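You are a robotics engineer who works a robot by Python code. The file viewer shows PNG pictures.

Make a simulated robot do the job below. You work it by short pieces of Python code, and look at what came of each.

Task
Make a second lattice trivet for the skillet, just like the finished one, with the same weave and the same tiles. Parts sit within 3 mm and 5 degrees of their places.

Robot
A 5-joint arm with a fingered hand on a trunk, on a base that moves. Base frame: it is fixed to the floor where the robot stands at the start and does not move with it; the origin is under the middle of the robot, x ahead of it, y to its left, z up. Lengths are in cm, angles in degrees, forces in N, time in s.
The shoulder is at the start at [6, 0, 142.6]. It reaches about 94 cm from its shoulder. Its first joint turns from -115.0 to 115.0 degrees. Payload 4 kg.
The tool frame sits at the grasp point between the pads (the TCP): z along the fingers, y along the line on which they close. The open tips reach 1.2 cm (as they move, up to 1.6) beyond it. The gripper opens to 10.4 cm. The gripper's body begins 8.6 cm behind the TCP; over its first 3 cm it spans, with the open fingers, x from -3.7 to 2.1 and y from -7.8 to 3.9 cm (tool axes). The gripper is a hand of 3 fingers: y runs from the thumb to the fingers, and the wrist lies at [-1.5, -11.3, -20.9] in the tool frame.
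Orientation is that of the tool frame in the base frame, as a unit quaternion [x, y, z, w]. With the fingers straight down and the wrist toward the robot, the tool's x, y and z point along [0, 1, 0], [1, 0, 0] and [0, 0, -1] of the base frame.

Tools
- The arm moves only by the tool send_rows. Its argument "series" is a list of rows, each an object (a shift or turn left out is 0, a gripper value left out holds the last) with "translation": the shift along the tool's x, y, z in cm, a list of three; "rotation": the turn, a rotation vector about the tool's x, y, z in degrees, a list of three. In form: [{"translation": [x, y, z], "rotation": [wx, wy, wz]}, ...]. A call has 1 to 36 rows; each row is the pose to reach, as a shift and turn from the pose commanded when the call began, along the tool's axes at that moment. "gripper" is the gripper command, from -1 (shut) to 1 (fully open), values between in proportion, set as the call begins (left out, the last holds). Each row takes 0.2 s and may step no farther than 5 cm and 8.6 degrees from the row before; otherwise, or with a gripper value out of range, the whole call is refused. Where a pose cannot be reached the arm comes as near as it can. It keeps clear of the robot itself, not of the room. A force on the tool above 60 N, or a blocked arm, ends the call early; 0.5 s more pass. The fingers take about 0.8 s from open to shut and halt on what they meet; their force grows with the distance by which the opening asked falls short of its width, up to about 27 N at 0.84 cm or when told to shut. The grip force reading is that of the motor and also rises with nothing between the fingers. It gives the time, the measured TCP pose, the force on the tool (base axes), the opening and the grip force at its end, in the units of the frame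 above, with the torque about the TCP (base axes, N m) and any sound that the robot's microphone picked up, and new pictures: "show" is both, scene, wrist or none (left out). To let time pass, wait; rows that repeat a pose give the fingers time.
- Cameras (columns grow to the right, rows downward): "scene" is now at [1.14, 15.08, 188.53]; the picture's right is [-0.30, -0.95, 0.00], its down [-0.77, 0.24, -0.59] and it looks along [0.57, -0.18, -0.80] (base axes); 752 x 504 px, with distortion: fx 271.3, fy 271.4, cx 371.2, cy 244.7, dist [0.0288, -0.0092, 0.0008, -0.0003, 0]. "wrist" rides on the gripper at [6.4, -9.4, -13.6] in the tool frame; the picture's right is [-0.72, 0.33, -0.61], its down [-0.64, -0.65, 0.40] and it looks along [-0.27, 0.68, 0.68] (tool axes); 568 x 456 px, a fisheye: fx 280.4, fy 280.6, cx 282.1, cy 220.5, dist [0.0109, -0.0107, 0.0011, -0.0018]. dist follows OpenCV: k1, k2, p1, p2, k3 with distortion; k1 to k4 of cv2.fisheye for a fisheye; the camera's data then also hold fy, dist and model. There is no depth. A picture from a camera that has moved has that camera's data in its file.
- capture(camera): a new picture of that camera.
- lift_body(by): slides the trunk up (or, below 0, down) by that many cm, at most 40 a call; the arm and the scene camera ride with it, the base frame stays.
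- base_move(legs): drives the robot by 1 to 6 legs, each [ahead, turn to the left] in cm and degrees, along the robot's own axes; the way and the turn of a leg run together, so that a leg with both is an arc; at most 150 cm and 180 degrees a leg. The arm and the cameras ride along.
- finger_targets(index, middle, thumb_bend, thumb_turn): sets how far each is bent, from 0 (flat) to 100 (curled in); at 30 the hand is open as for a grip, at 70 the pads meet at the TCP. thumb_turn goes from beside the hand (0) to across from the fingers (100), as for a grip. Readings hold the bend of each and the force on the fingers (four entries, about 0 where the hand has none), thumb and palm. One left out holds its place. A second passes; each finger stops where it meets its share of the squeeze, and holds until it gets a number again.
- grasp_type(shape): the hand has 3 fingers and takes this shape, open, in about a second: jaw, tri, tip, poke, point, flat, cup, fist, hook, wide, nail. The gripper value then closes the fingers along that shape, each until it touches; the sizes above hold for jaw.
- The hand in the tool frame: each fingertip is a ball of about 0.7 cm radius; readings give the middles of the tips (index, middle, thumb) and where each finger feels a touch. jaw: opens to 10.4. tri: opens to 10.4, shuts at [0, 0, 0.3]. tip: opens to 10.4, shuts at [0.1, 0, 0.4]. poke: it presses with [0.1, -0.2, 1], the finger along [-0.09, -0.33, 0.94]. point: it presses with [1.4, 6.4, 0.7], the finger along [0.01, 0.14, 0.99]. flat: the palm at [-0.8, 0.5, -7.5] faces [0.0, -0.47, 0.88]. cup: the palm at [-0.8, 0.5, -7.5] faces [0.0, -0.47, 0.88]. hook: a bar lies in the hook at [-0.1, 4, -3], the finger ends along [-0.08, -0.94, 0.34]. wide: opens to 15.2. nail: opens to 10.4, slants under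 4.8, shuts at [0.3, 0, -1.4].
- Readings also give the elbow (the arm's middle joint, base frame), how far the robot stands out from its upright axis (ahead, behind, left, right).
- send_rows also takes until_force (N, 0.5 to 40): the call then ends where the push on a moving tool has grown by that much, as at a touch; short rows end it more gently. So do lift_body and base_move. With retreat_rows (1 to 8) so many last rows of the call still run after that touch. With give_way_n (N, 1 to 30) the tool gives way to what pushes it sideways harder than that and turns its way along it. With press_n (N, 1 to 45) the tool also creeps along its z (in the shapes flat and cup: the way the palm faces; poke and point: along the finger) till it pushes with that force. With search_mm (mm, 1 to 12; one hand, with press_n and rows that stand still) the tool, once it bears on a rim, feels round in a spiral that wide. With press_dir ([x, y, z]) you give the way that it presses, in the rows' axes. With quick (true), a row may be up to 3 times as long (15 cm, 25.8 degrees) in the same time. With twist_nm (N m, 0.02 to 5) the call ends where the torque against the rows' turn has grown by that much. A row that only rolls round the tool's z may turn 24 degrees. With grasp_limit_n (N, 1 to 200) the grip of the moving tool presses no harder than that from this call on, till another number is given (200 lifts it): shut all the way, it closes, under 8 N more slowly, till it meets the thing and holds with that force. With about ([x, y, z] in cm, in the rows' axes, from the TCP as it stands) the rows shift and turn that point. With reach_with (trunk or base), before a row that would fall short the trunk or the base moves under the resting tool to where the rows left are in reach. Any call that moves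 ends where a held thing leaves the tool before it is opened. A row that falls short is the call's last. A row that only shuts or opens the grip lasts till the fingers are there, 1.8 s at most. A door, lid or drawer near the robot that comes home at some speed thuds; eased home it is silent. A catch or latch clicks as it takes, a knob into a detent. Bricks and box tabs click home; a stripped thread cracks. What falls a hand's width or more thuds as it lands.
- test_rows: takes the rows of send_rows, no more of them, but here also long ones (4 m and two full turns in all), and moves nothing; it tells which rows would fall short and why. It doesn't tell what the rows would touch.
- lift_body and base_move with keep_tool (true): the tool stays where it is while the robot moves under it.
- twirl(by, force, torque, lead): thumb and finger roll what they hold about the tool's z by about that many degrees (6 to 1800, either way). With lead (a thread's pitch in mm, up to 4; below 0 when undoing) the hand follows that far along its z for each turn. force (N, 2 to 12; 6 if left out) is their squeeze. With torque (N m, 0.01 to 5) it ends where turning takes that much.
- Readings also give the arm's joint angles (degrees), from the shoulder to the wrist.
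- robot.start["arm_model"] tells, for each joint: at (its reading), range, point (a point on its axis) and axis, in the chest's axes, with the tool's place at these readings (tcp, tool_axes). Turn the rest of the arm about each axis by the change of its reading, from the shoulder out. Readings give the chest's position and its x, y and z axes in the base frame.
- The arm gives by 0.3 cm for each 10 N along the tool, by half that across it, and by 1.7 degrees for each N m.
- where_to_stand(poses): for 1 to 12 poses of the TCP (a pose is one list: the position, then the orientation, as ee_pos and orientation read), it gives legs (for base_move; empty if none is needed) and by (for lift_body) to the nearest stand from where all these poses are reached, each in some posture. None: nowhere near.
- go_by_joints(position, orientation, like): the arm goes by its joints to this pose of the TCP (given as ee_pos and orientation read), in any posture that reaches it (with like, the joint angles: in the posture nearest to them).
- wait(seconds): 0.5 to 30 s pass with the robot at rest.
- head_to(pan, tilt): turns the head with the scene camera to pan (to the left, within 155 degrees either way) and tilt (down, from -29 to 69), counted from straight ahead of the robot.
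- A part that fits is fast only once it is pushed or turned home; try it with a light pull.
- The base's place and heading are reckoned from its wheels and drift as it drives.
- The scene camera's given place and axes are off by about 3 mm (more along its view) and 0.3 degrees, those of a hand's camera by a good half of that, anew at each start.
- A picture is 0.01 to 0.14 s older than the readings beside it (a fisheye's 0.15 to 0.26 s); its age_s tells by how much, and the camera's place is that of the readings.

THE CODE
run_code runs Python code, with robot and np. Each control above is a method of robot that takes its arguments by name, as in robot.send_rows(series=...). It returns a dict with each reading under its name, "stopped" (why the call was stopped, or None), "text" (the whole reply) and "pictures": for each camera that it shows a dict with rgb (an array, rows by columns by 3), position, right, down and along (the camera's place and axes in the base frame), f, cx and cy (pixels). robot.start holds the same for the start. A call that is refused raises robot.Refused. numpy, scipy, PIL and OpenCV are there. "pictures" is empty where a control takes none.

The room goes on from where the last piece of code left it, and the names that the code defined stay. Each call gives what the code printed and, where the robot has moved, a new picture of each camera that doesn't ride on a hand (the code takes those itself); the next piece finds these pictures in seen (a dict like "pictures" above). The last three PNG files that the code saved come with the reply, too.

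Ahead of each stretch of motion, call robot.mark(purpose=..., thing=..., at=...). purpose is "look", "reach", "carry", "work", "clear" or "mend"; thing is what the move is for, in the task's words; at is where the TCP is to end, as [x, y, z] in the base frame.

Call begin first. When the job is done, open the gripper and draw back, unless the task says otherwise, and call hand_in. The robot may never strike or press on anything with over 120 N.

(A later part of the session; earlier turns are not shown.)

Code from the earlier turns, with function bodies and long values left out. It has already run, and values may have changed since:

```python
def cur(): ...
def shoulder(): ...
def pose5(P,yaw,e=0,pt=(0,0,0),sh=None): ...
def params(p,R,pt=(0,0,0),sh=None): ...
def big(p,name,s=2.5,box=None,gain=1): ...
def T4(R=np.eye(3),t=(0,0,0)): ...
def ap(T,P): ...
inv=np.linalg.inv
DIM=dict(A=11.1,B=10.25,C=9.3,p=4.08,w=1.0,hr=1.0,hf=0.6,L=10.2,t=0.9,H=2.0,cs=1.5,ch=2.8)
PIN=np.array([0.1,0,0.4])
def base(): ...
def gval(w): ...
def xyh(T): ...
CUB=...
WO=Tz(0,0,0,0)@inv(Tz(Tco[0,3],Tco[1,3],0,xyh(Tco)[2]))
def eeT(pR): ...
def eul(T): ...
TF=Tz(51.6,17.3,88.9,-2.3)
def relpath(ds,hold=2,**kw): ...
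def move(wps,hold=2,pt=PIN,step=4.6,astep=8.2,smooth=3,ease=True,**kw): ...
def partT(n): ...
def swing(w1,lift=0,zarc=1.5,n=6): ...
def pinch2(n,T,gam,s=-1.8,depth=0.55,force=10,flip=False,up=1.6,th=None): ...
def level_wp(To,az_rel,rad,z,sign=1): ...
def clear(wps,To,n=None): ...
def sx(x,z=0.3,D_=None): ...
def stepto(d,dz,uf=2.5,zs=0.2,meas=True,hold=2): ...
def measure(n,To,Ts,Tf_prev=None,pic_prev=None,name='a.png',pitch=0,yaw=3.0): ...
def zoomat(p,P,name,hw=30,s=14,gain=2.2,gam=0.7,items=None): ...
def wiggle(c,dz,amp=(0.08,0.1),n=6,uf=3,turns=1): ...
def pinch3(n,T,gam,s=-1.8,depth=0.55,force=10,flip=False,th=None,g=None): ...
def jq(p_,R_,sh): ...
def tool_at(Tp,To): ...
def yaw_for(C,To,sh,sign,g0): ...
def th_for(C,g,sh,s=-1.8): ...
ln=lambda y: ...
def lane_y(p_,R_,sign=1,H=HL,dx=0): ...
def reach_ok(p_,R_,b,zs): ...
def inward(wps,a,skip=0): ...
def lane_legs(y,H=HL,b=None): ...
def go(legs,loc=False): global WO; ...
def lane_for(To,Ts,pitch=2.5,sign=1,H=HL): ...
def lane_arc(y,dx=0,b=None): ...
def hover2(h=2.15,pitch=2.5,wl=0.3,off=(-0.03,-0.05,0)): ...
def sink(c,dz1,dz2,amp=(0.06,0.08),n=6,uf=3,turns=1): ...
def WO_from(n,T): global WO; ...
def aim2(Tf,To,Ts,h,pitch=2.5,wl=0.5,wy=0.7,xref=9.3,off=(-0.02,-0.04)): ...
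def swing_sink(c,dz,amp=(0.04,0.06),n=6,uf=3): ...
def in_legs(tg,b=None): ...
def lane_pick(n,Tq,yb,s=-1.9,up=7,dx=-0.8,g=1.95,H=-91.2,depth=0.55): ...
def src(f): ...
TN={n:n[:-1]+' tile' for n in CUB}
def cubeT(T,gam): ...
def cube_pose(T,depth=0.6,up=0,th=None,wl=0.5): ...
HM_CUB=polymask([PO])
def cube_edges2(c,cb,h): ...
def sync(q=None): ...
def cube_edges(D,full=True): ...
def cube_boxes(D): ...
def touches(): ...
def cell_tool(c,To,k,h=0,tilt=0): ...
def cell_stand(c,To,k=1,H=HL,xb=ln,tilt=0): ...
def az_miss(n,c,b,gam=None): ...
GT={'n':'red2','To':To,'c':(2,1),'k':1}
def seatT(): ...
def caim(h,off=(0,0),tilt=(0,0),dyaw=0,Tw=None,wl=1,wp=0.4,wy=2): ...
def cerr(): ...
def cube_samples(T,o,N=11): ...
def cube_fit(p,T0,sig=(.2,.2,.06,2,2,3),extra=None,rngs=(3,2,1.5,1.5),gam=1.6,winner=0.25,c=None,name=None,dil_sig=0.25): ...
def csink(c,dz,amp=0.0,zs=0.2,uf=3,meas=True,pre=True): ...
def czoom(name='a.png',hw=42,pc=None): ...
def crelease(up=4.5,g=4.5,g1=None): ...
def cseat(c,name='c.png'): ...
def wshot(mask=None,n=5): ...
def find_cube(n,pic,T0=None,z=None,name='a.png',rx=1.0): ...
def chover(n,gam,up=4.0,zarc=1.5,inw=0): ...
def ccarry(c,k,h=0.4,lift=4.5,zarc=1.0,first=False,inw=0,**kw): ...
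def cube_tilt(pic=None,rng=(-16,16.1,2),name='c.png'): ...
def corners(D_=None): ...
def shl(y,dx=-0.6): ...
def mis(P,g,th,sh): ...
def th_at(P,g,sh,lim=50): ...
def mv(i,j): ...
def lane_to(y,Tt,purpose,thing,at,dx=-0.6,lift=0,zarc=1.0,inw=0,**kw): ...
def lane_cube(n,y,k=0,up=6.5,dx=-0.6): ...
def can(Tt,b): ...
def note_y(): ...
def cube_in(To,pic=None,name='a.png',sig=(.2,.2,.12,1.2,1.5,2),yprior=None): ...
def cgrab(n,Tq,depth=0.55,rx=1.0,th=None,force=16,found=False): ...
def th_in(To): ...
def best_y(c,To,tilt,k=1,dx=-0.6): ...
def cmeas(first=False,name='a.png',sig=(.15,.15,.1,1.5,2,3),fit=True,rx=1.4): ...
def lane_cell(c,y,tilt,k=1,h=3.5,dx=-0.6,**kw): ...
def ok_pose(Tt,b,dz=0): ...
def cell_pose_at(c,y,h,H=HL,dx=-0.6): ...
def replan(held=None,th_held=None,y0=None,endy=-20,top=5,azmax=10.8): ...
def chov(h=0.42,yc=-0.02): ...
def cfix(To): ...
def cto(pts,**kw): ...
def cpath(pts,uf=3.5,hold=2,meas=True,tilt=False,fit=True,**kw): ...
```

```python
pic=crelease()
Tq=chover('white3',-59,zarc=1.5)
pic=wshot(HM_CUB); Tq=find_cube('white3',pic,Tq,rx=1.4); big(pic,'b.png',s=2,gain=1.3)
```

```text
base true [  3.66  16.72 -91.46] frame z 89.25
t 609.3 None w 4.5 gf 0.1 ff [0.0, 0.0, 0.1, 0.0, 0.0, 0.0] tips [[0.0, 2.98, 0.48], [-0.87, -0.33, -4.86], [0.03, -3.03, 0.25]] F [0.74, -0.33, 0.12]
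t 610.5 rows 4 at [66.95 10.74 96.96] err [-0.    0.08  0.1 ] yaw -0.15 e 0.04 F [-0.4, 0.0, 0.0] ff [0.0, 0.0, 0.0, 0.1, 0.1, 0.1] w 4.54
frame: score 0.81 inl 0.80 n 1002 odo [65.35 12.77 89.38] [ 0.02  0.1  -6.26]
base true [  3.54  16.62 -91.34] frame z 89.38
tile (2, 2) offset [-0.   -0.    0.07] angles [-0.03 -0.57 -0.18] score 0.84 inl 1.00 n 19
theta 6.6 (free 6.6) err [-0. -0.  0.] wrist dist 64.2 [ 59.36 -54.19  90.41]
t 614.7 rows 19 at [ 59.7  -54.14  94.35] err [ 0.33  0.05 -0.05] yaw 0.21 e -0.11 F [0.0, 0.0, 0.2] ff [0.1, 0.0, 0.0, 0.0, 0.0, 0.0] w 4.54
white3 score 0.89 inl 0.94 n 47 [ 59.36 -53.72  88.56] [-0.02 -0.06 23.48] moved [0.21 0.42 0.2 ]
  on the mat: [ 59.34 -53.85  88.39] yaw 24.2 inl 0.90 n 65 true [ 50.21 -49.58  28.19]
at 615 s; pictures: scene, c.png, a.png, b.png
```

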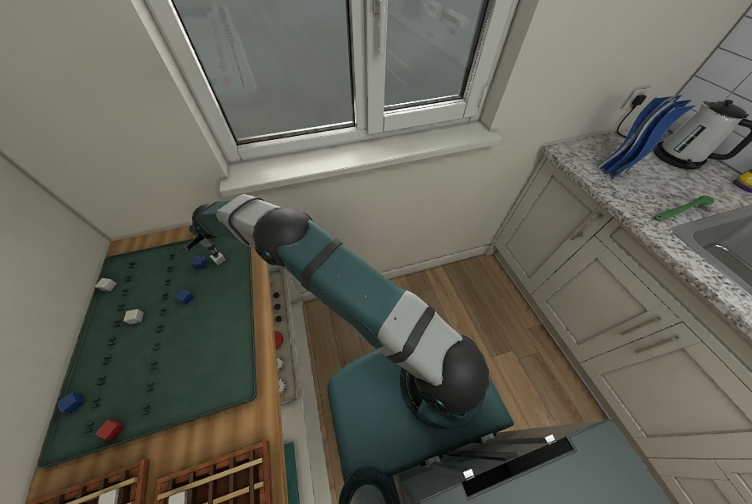

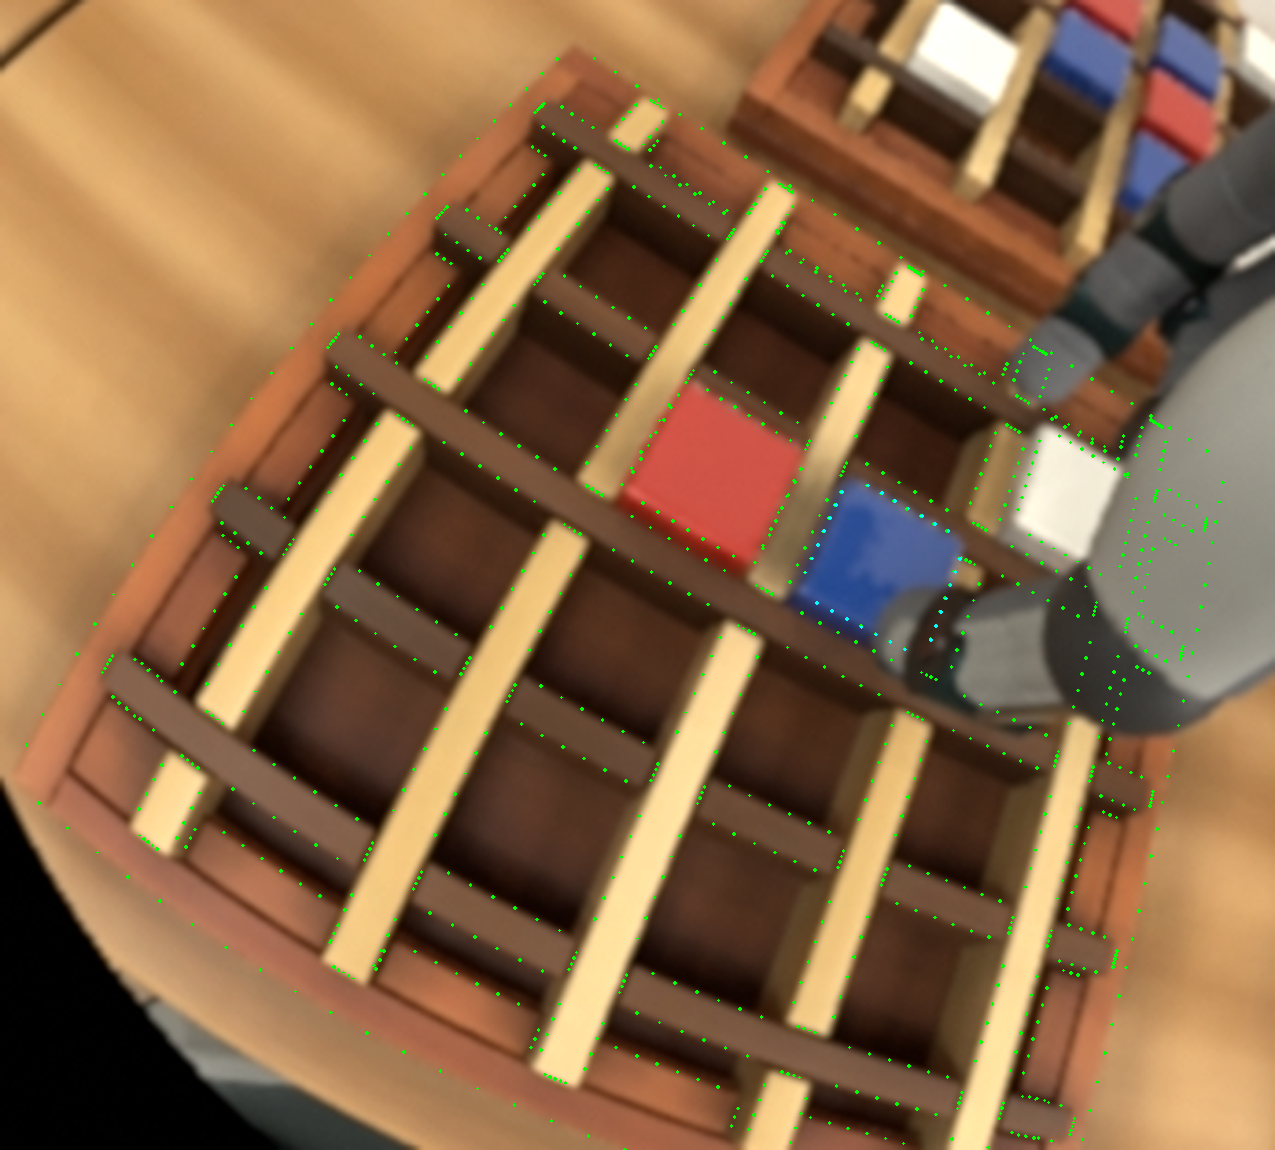

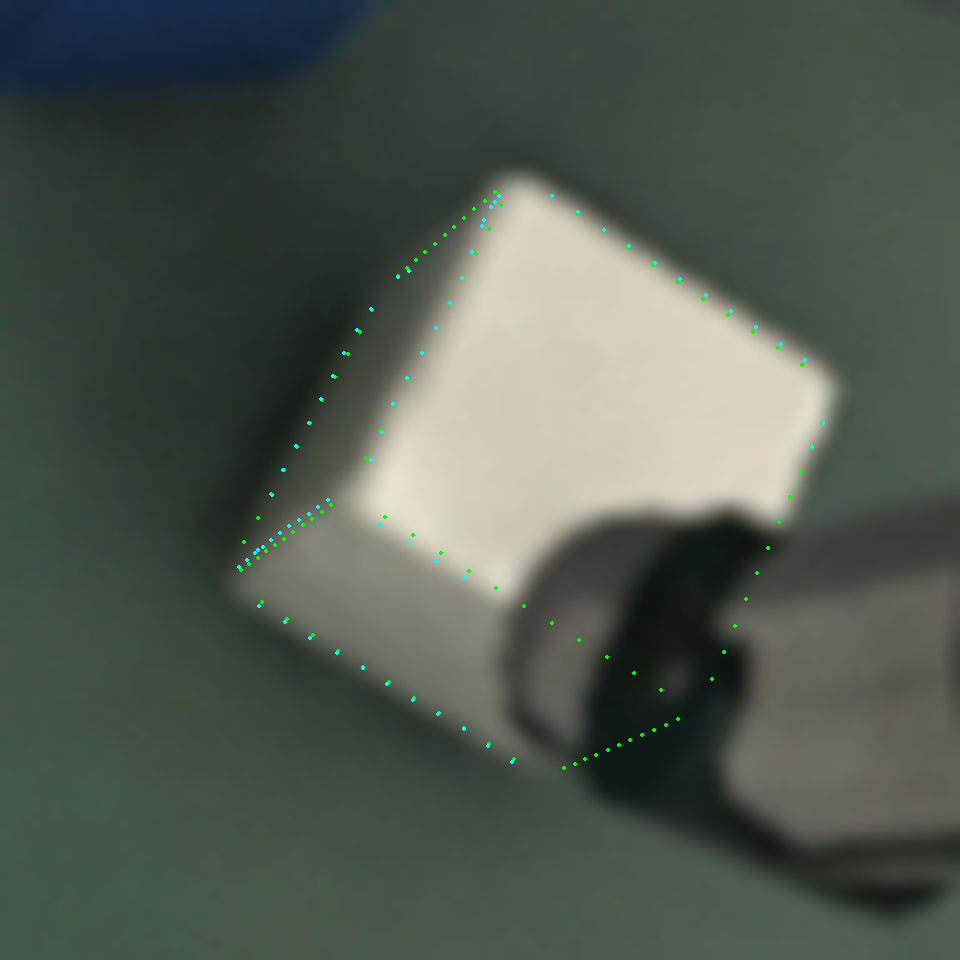

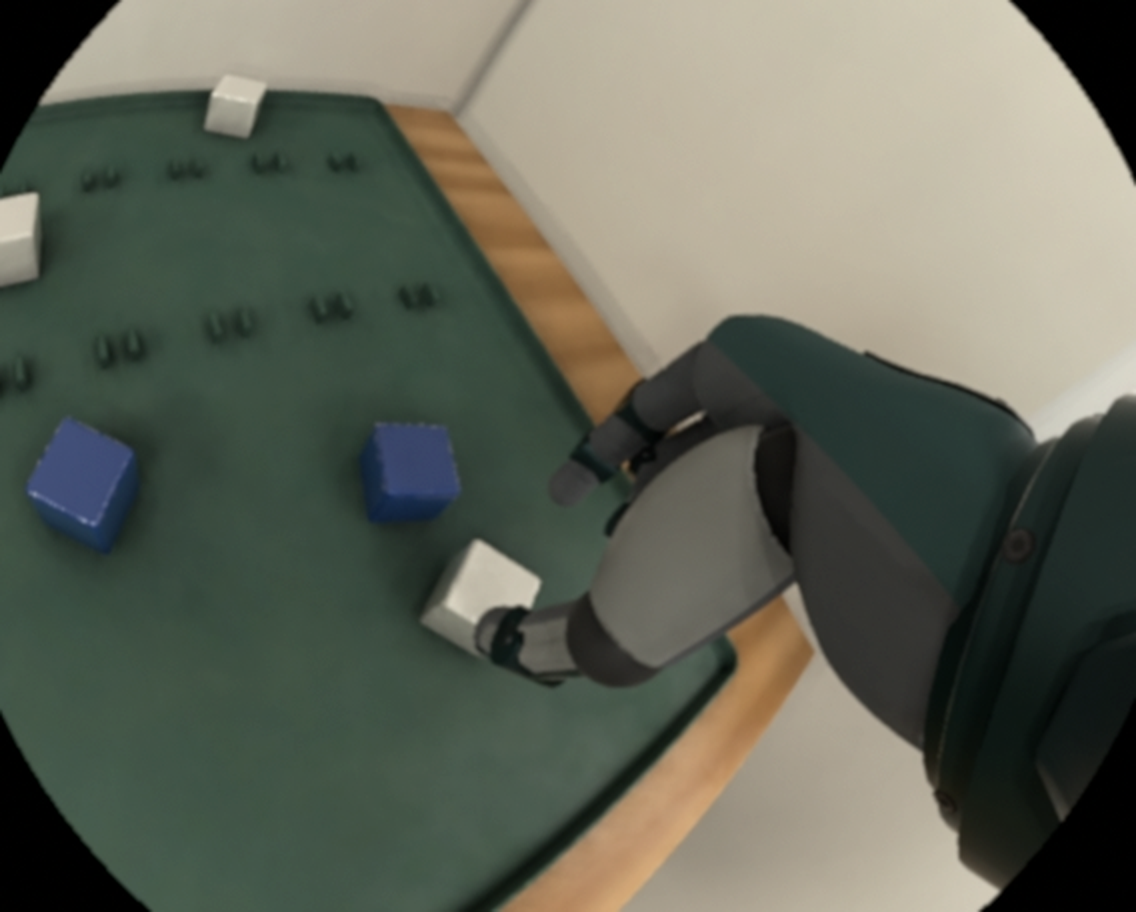

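```python
for n_ in ('blue4','blue3','white4'):
    T_=find_cube(n_,pic,name=None,rx=1.2); CUB[n_]=list(xyh(WO@T_))
To=cgrab('white3',Tq,found=True)
def tilts(cells,k=1):
    for c in cells:
        GT.update(c=c,k=k); print(c,end=' '); w=caim(0.4,wl=1.5,wp=0.15); print('   ',np.round(jq(*pose5(*w,PIN),shoulder())),'az_rel %.1f'%(jq(*pose5(*w,PIN),shoulder())[3]-base()[2]))
tilts([(3,0),(0,3),(0,0)])
replan('white3',np.degrees(np.arctan2(To[2,0],To[0,0])),top=6)
```

```text
blue4 score 0.49 inl 0.85 n 60 [ 65.04 -54.27  88.67] [ -0.     0.   -25.54] moved [-0.21  0.45  0.31]
  on the mat: [ 65.14 -54.46  88.39] yaw -25.0 inl 0.90 n 81 true [ 56.04 -49.78 -21.02]
blue3 score 0.55 inl 0.90 n 62 [ 69.75 -42.81  88.51] [-0.02 -0.05 41.4 ] moved [0.31 0.24 0.15]
  on the mat: [ 69.94 -42.81  88.32] yaw 41.9 inl 0.76 n 86 true [ 60.03 -37.82  45.88]
white4 score 0.85 inl 0.72 n 71 [ 92.22 -57.04  88.21] [  0.06  -0.09 -29.  ] moved [ 0.17  0.32 -0.15]
  on the mat: [ 92.06 -56.86  88.37] yaw -28.1 inl 0.86 n 99 true [ 83.07 -50.32 -24.12]
theta 9.1 (free 9.1) err [ 0. -0.  0.] wrist dist 64.1 [ 59.34 -53.85  90.49]
t 617.0 rows 8 at [ 59.56 -54.24  90.46] err [ 0.23 -0.39 -0.03] yaw 0.12 e -0.05 F [-0.4, -0.6, 0.1] ff [0.1, 0.1, 0.0, 0.1, 0.0, 0.0] w 4.54
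straddle [-0.18 -0.38  2.1 ] inl 0.93
grip 2.55 [14.3, 0.0, 0.1, 0.0, 14.4, 0.0] [[0.0, 1.23, 0.36], None, [0.11, -1.73, 0.32]]
in hand: inl 0.90 n 64 dil 0.26 pinch in tile [-0.14 -0.22  2.07] angles [ 0.02  0.1  23.95] ys [-0.2]
(3, 0) aim: tilt x 0.0 y -3.4 yaw 0.0, wrist dist 43.6
    [ 44. 115. -14.   6.  20.  43.] az_rel 101.3
(0, 3) aim: tilt x 0.0 y 5.6 yaw -0.0, wrist dist 30.7
    [ 31. 140. -27.  -5.   6.  30.] az_rel 90.4
(0, 0) aim: tilt x 0.0 y -5.9 yaw 0.0, wrist dist 31.9
    [ 32. 138. -29.   9.  23.  31.] az_rel 104.2
(29.5, [('white3', 17, 9, (3, 0), 17, np.float64(-2.9)), ('blue3', 17, 4, (3, 1), 17, -4.7), ('white2', 3, -15, (0, 3), 29, -5.8), ('red1', 29, 16, (1, 2), 11, 4.9), ('blue4', 11, -19, (0, 2), 37, -6.0)], [(0, 0), (1, 1)])
(29.5, [('white3', 17, 9, (3, 0), 17, np.float64(-2.9)), ('blue3', 17, 4, (1, 1), 17, -5.7), ('white2', 3, -15, (0, 3), 29, -5.8), ('red1', 29, 16, (1, 2), 11, 4.9), ('blue4', 11, -19, (0, 2), 37, -6.0)], [(0, 0), (3, 1)])
(30.0, [('white3', 17, 9, (3, 0), 17, np.float64(-2.9)), ('blue3', 17, 4, (3, 1), 17, -4.7), ('white2', 3, -15, (0, 3), 29, -5.8), ('red1', 29, 16, (1, 2), 11, 4.9), ('blue4', 11, -19, (1, 1), 43, -5.4)], [(0, 0), (0, 2)])
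(32.0, [('white3', 17, 9, (3, 0), 17, np.float64(-2.9)), ('blue3', 17, 4, (3, 1), 17, -4.7), ('white2', -15, -4, (0, 0), 31, -4.9), ('red1', 31, 15, (1, 2), 13, 5.6), ('blue4', 13, -20, (0, 2), 39, -5.0)], [(0, 3), (1, 1)])
(32.0, [('white3', 17, 9, (3, 0), 17, np.float64(-2.9)), ('blue3', 17, 4, (1, 1), 17, -5.7), ('white2', -15, -4, (0, 0), 31, -4.9), ('red1', 31, 15, (1, 2), 13, 5.6), ('blue4', 13, -20, (0, 2), 39, -5.0)], [(0, 3), (3, 1)])
(32.1, [('white3', 17, 9, (0, 3), 17, np.float64(6.5)), ('blue3', 17, 4, (3, 1), 17, -4.7), ('white2', -15, -4, (0, 0), 31, -4.9), ('red1', 31, 15, (1, 2), 13, 5.6), ('blue4', 13, -20, (0, 2), 39, -5.0)], [(3, 0), (1, 1)])
at 619 s; pictures: scene, b.png
```

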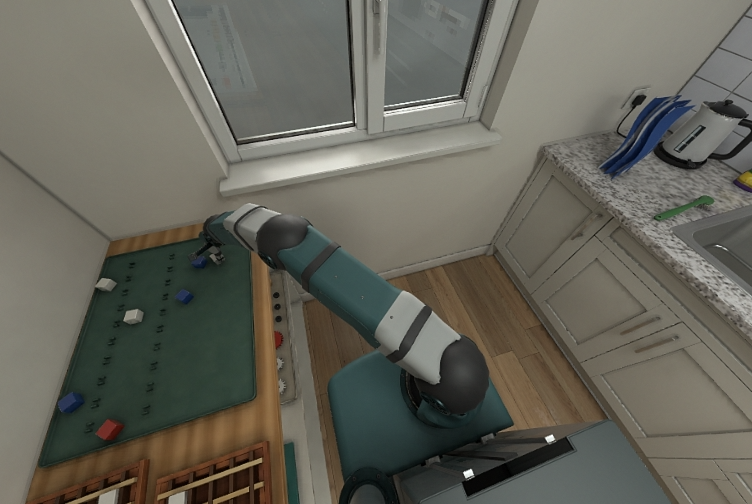

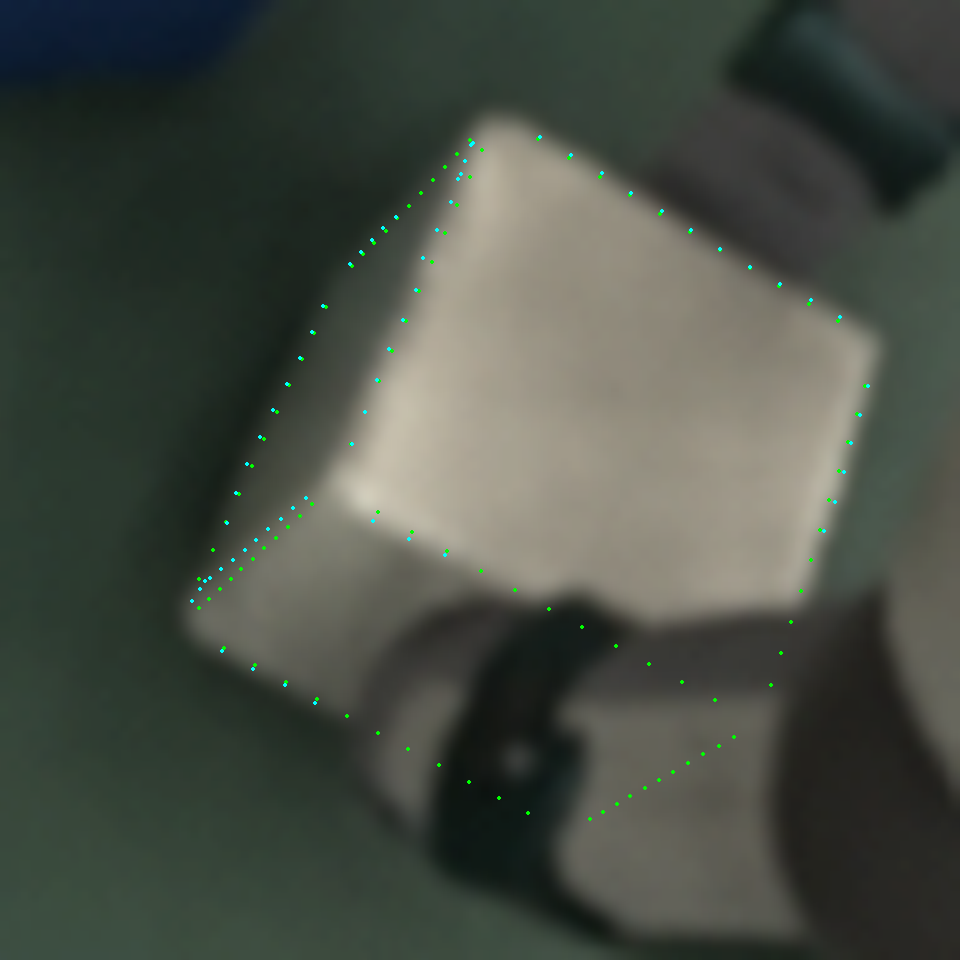

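```python
YC=-0.06
def ccarry(c,k=1,h=0.55,lift=4.5,zarc=1.0,inw=0):
    GT.update(c=c,k=k); Tw=inv(WO)@TF; w=caim(h,wl=1.5,wp=0.15); t=eul(inv(Tw@seatT())@eeT(pose5(*w,PIN))@GT['To'])[1]; s=np.sign(t)*min(1,abs(t)/4)
    w=caim(h,off=(-0.11*s,YC),tilt=(0,t),wl=1.5,wp=0.15); w2=(w[0]+[0,0,2.8],w[1],w[2])
    robot.mark(purpose='carry',thing=TN[GT['n']],at=list(w[0]-[0,0,h+1]))
    wps=swing(w2,lift=lift,zarc=zarc,n=5); wps=inward(wps,inw,skip=1 if lift else 0) if inw else wps; wps.append((w[0],wps[-1][1],w[2]))
    move(wps,hold=2,smooth=2); GT['Tw']=Tw; cmeas(first=True); corners(); GT['To1']=GT['To']; D0=inv(seatT())@inv(GT['Tf'])@GT['To0']; print('by the first grip fit:',D0[:3,3]-[0,0,DIM['H']],eul(D0))
ccarry((3,0)); czoom('b.png')
```

```text
aim: tilt x 0.0 y -3.4 yaw 0.0, wrist dist 43.6
aim: tilt x 0.0 y -3.4 yaw 0.0, wrist dist 43.7
t 623.9 rows 22 at [72.06 18.15 93.51] err [-0.19  0.26 -0.21] yaw 0.13 e 0.01 F [0.02, -0.14, -0.82] ff [14.3, 0.0, 0.0, 0.1, 14.4, 0.0] w 2.43
in hand: inl 1.00 n 63 dil 0.20 pinch in tile [-0.11 -0.2   2.12] angles [ 0.18 -3.45 83.78] ys [-0.2  -0.14]
frame: score 0.75 inl 0.72 n 657 odo [65.32 12.82 89.24] [ 0.27  0.13 -6.09]
tile vs cell: bottom x 0.22 y 0.02 above slats 0.23 | tilt x 0.0 y -3.2 yaw -0.1
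bottom corners [[1.75, 1.55, 0.31], [1.74, -1.51, 0.31], [-1.31, -1.5, 0.14], [-1.3, 1.56, 0.14]] pinch [-0.   -0.18  4.3 ]
by the first grip fit: [0.25 0.04 0.28] [-0.23 -3.21 -0.07]
at 624 s; pictures: scene, a.png, b.png
```

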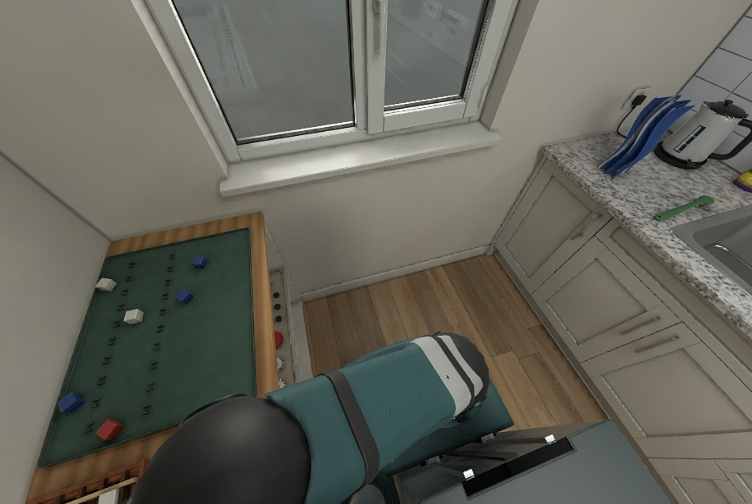

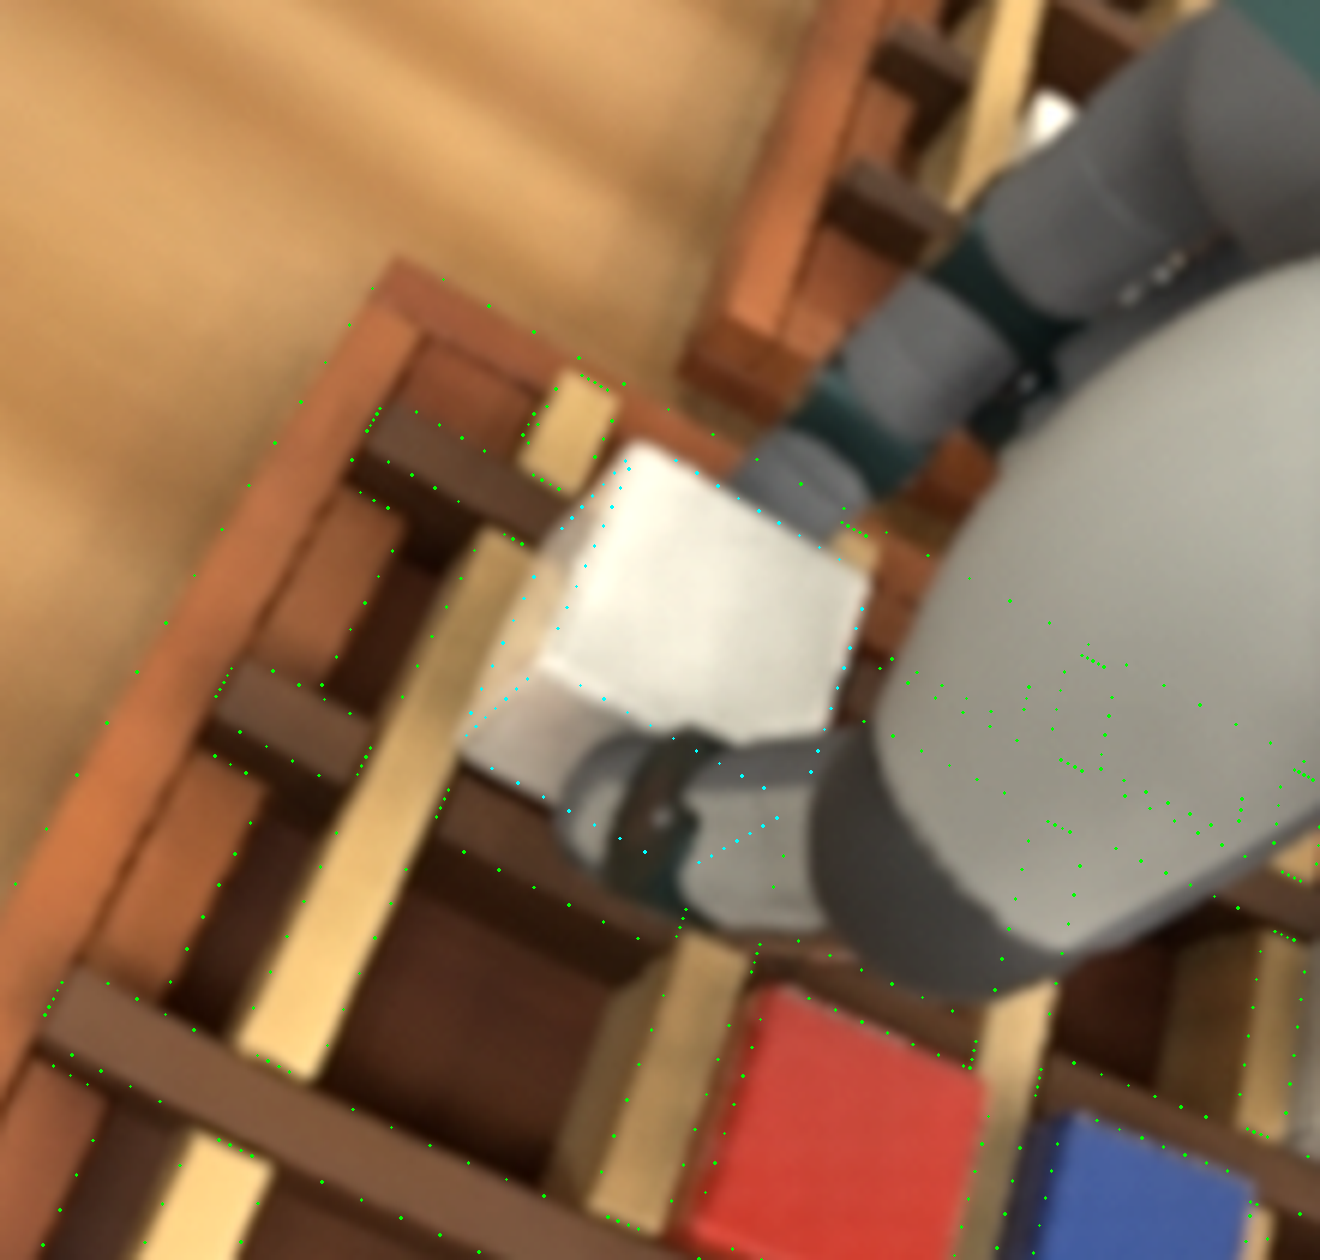

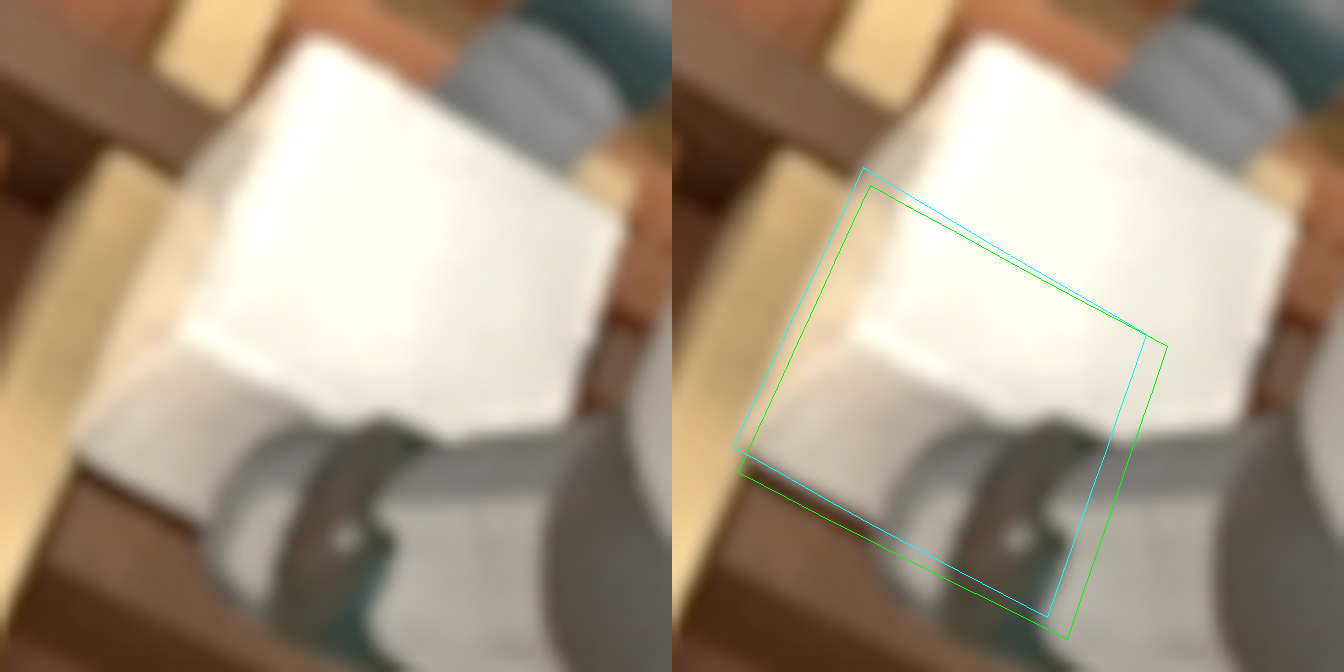

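```python
r=cto([(0.08,-0.05,0.22),(0.06,-0.06,0.08)],fit=False,hold=2); czoom('b.png')
```

```text
t 624.9 moved [-0.   -0.22 -0.2 ] z 93.35 F [0.13, 0.08, -0.82] ff [14.3, 0.0, 0.0, 0.0, 14.4, 0.0] w 2.43
frame: score 0.75 inl 0.71 n 656 odo [65.25 12.88 89.26] [ 0.33  0.07 -6.03]
tile vs cell: bottom x 0.03 y -0.12 above slats 0.06 | tilt x 0.0 y -3.1 yaw -0.2
moved in cell axes [-0.19 -0.14 -0.16] asked [-0.16 -0.08 -0.15]
bottom corners [[1.56, 1.4, 0.15], [1.55, -1.66, 0.15], [-1.51, -1.65, -0.02], [-1.5, 1.41, -0.02]] pinch [-0.19 -0.32  4.14]
at 625 s; pictures: scene, a.png, b.png
```

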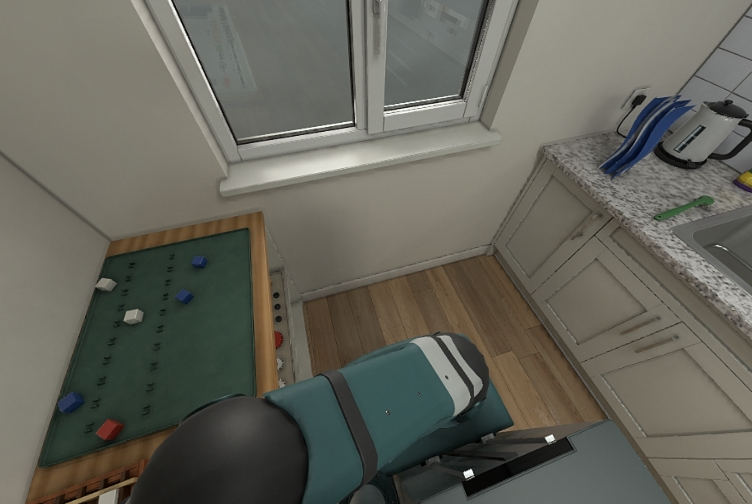

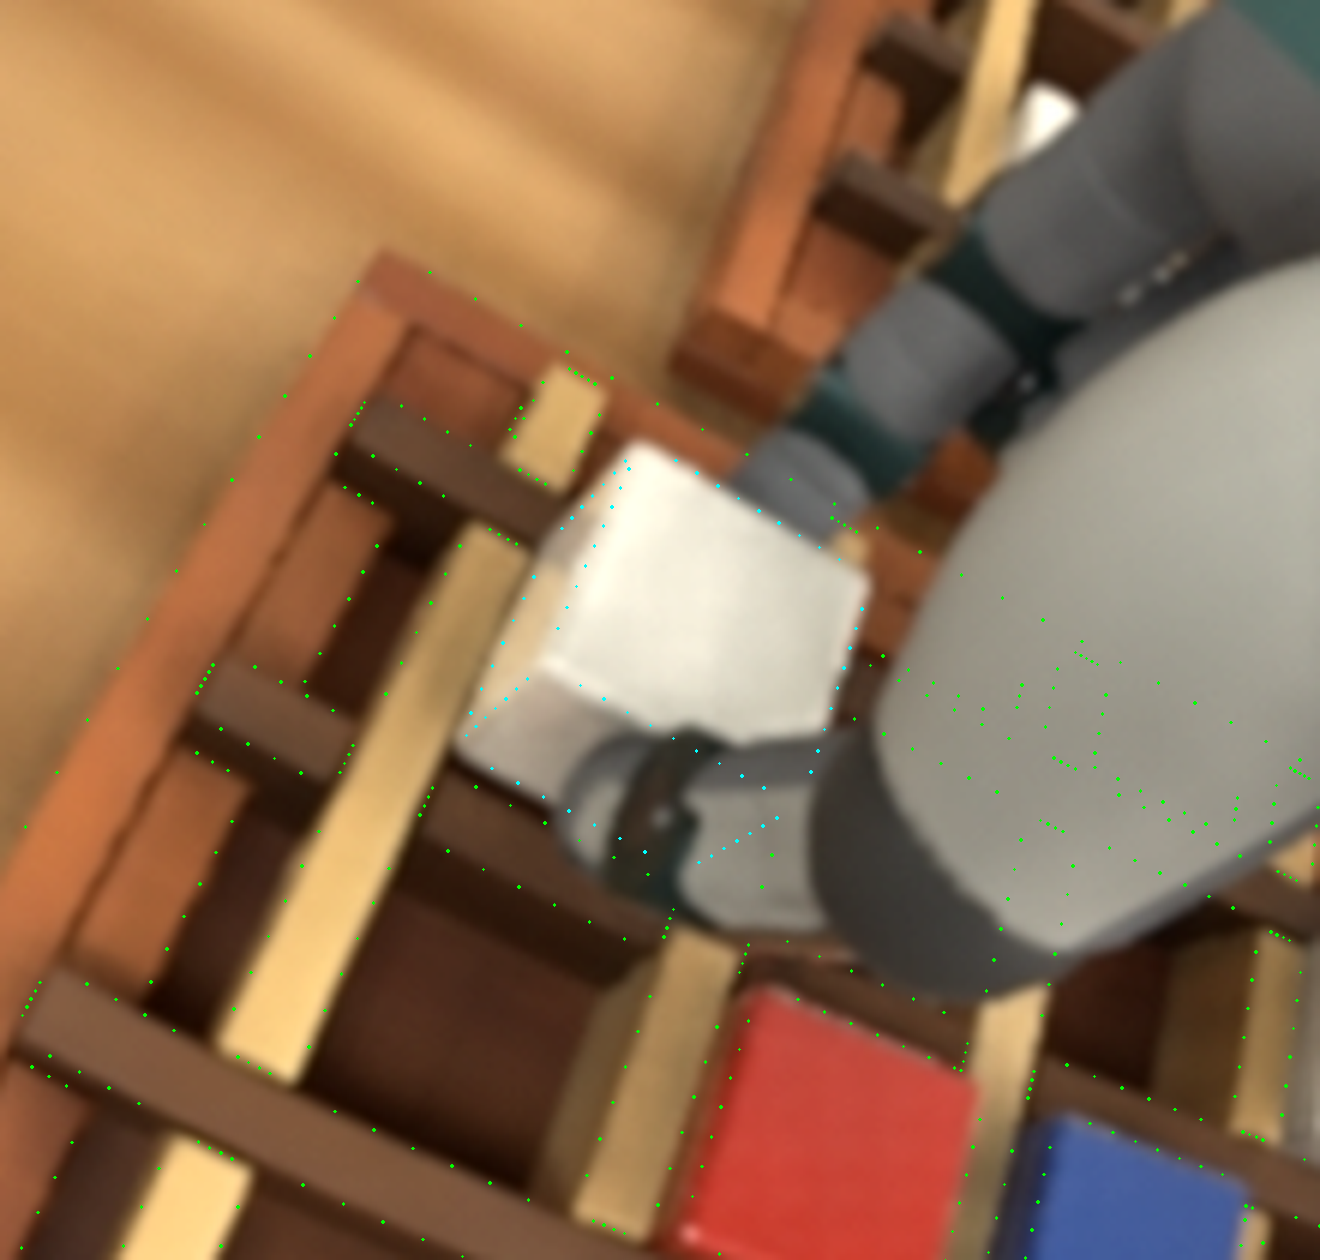

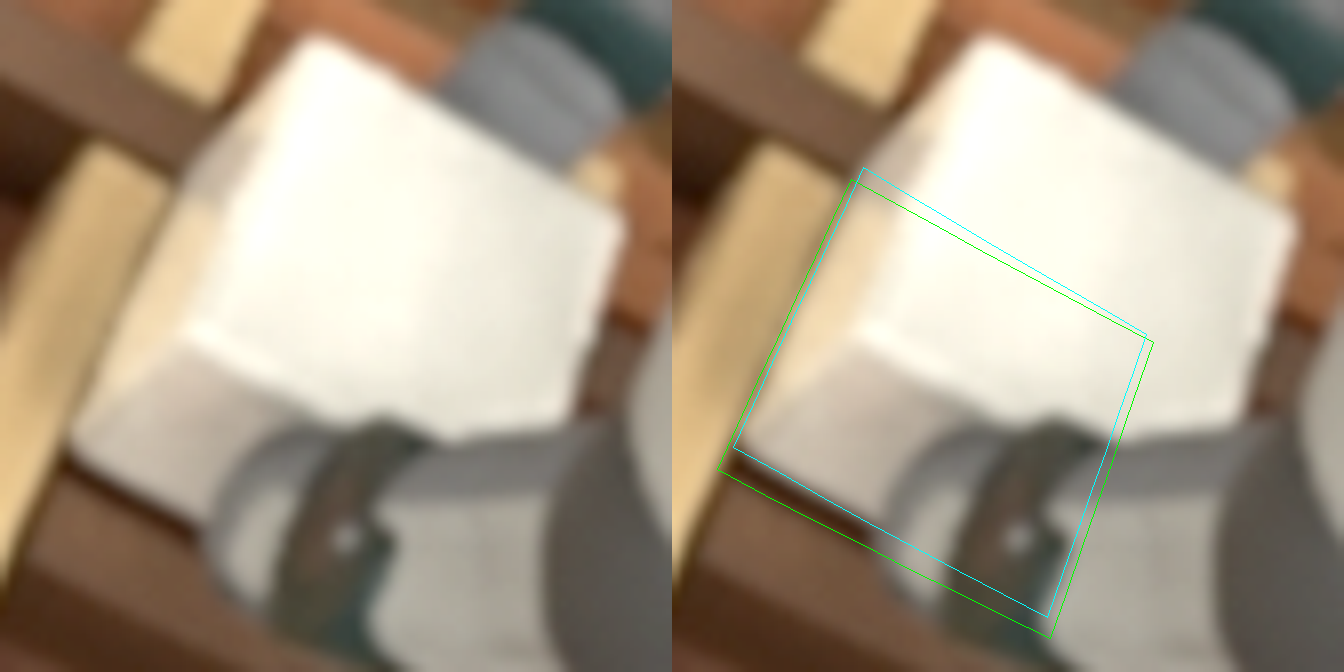

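```python
r=cto([(0.02,-0.06,0.06),(-0.03,-0.06,-0.06),(-0.04,-0.07,-0.2),(-0.03,-0.08,-0.4),(-0.01,-0.08,-0.65),(0.0,-0.08,-0.9)],fit=False,uf=2.5); czoom('b.png')
```

```text
t 626.7 moved [-0.21 -0.21 -1.02] z 92.40 F [0.84, -0.02, -0.25] ff [15.0, 0.0, 0.0, 0.1, 14.1, 0.0] w 2.43
frame: score 0.75 inl 0.71 n 627 odo [65.24 12.83 89.35] [ 0.26  0.21 -6.1 ]
tile vs cell: bottom x -0.06 y 0.02 above slats -0.99 | tilt x -0.1 y -3.0 yaw -0.2
moved in cell axes [-0.08  0.14 -1.05] asked [-0.03  0.04 -0.96]
bottom corners [[1.47, 1.54, -0.91], [1.46, -1.52, -0.91], [-1.59, -1.51, -1.07], [-1.58, 1.55, -1.07]] pinch [-0.28 -0.18  3.09]
at 627 s; pictures: scene, a.png, b.png
```

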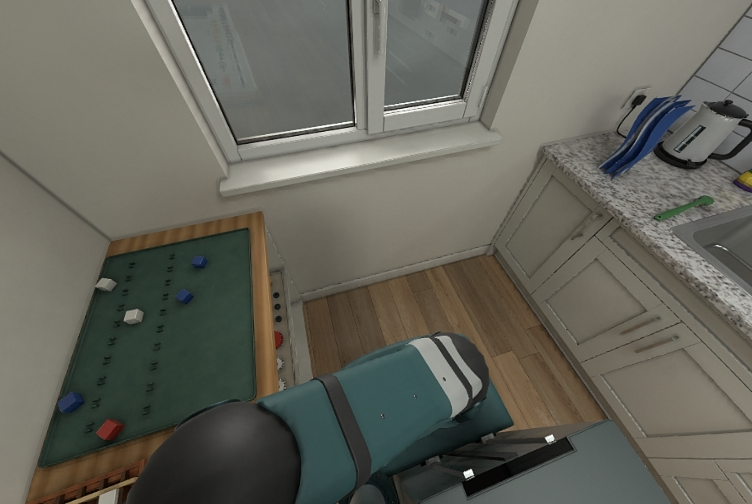

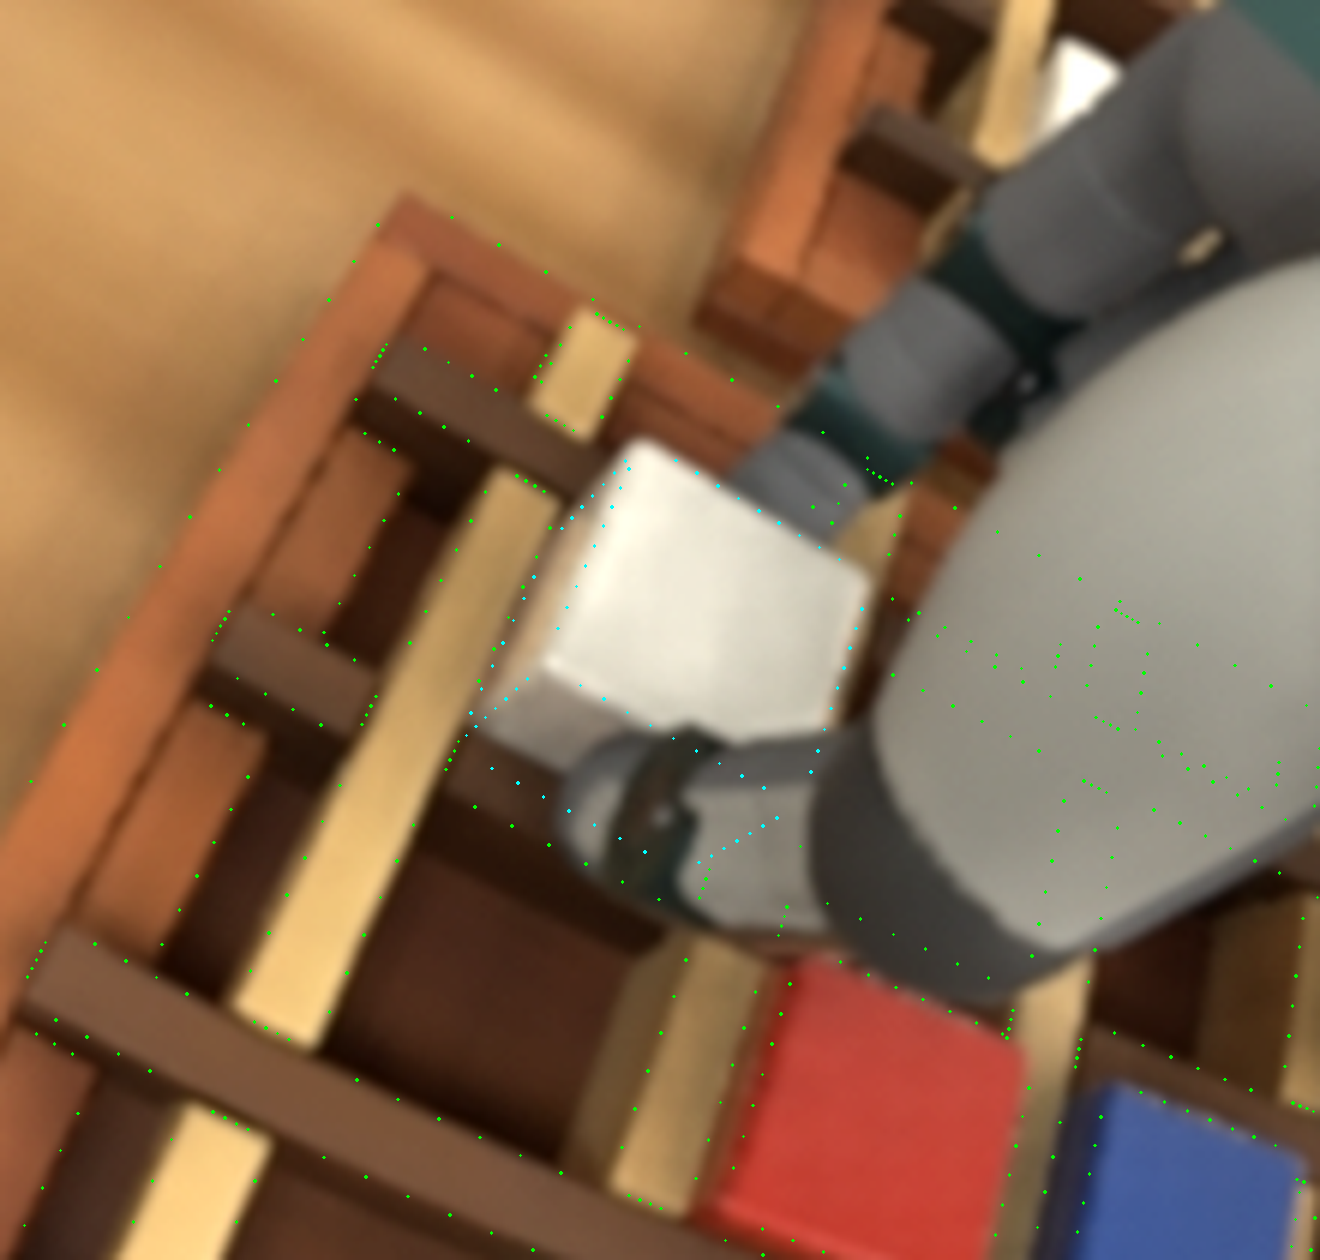

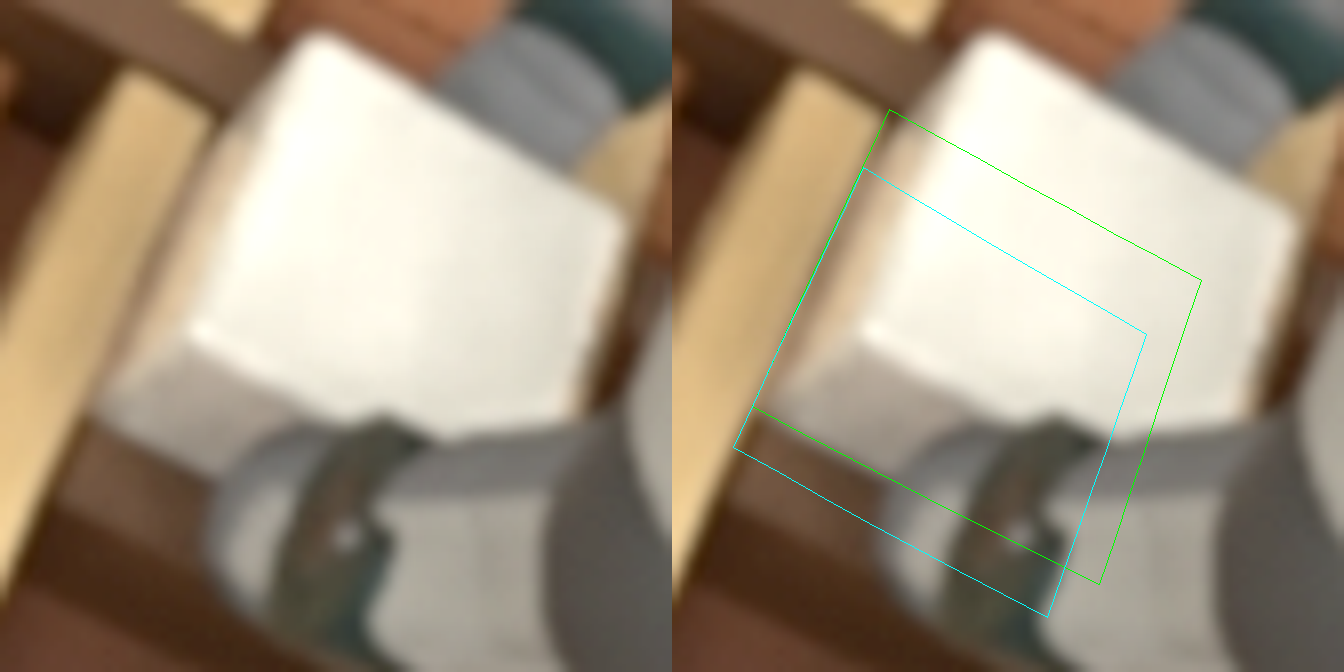

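```python
def chover(n,gam,up=4.0,zarc=1.5,inw=0):
    Tq=cubeT(partT(n),gam+xyh(inv(WO))[2]); w=cube_pose(Tq,up=up); w2=(w[0]+[0,0,1.5],w[1],w[2])
    robot.mark(purpose='reach',thing=TN[n],at=list(w[0]-[0,0,up]))
    wps=swing(w2,zarc=zarc,n=5); wps=inward(wps,inw) if inw else wps; move(wps+[(w[0],wps[-1][1],w[2])],hold=1,smooth=2,gripper=gval(4.5)); return Tq
pic=crelease()
Tq=chover('blue3',-44,zarc=1.0)
To=cgrab('blue3',Tq,depth=0.48)
tilts([(3,1),(1,1)])
```

```text
base true [  3.64  16.7  -91.5 ] frame z 89.35
t 627.9 None w 4.57 gf 0.1 ff [0.1, 0.1, 0.1, 0.0, 0.1, 0.1] tips [[0.02, 2.96, 0.41], [-0.88, -0.38, -4.82], [0.06, -3.13, 0.34]] F [0.22, -0.13, 0.03]
t 629.0 rows 4 at [72.12 17.9  96.75] err [ 0.1   0.04 -0.18] yaw 0.01 e -0.03 F [0.2, -0.2, -0.3] ff [0.0, 0.0, 0.0, 0.0, 0.0, 0.1] w 4.58
frame: score 0.78 inl 0.72 n 761 odo [65.38 12.81 89.4 ] [ 0.35 -0.02 -6.1 ]
base true [  3.5   16.72 -91.5 ] frame z 89.40
tile (3, 0) offset [-0.01 -0.02  0.09] angles [ 0.52 -0.37  0.09] score 0.95 inl 1.00 n 18
theta 4.3 (free 4.3) err [-0. -0.  0.] wrist dist 62.5 [ 70.14 -42.76  90.41]
t 633.1 rows 18 at [ 70.12 -42.94  94.76] err [-0.02 -0.18  0.35] yaw -0.10 e -0.19 F [-0.8, 0.0, 0.0] ff [0.0, 0.0, 0.0, 0.1, 0.0, 0.1] w 4.58
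blue3 score 0.48 inl 0.84 n 43 [ 69.79 -42.67  88.66] [-0.04 -0.01 40.49] moved [-0.2  0.3  0.3]
  on the mat: [ 69.82 -42.83  88.4 ] yaw 40.6 inl 0.75 n 67 true [ 59.72 -37.92  44.37]
theta 5.3 (free 5.3) err [-0. -0.  0.] wrist dist 62.7 [ 69.82 -42.83  90.57]
t 635.7 rows 8 at [ 69.67 -42.83  90.5 ] err [-0.16  0.   -0.07] yaw 0.18 e 0.30 F [0.2, 0.4, -0.1] ff [0.1, 0.0, 0.0, 0.0, 0.0, 0.0] w 4.58
straddle [-0.04  0.07  2.05] inl 0.80
grip 2.56 [14.2, 0.0, 0.1, 0.0, 14.3, 0.1] [[0.1, 1.37, 0.37], None, [0.02, -1.73, 0.36]]
in hand: inl 0.66 n 48 dil 0.15 pinch in tile [-0.03 -0.18  2.09] angles [-0.29  0.28 41.35] ys [-0.15]
(3, 1) aim: tilt x 0.0 y -4.5 yaw 0.0, wrist dist 43.0
    [ 43. 116. -14.   2.  16.  43.] az_rel 97.6
(1, 1) aim: tilt x 0.0 y -5.6 yaw 0.0, wrist dist 35.2
    [ 35. 132. -24.   4.  17.  35.] az_rel 98.8
at 637 s; pictures: scene, c.png, a.png, b.png
```

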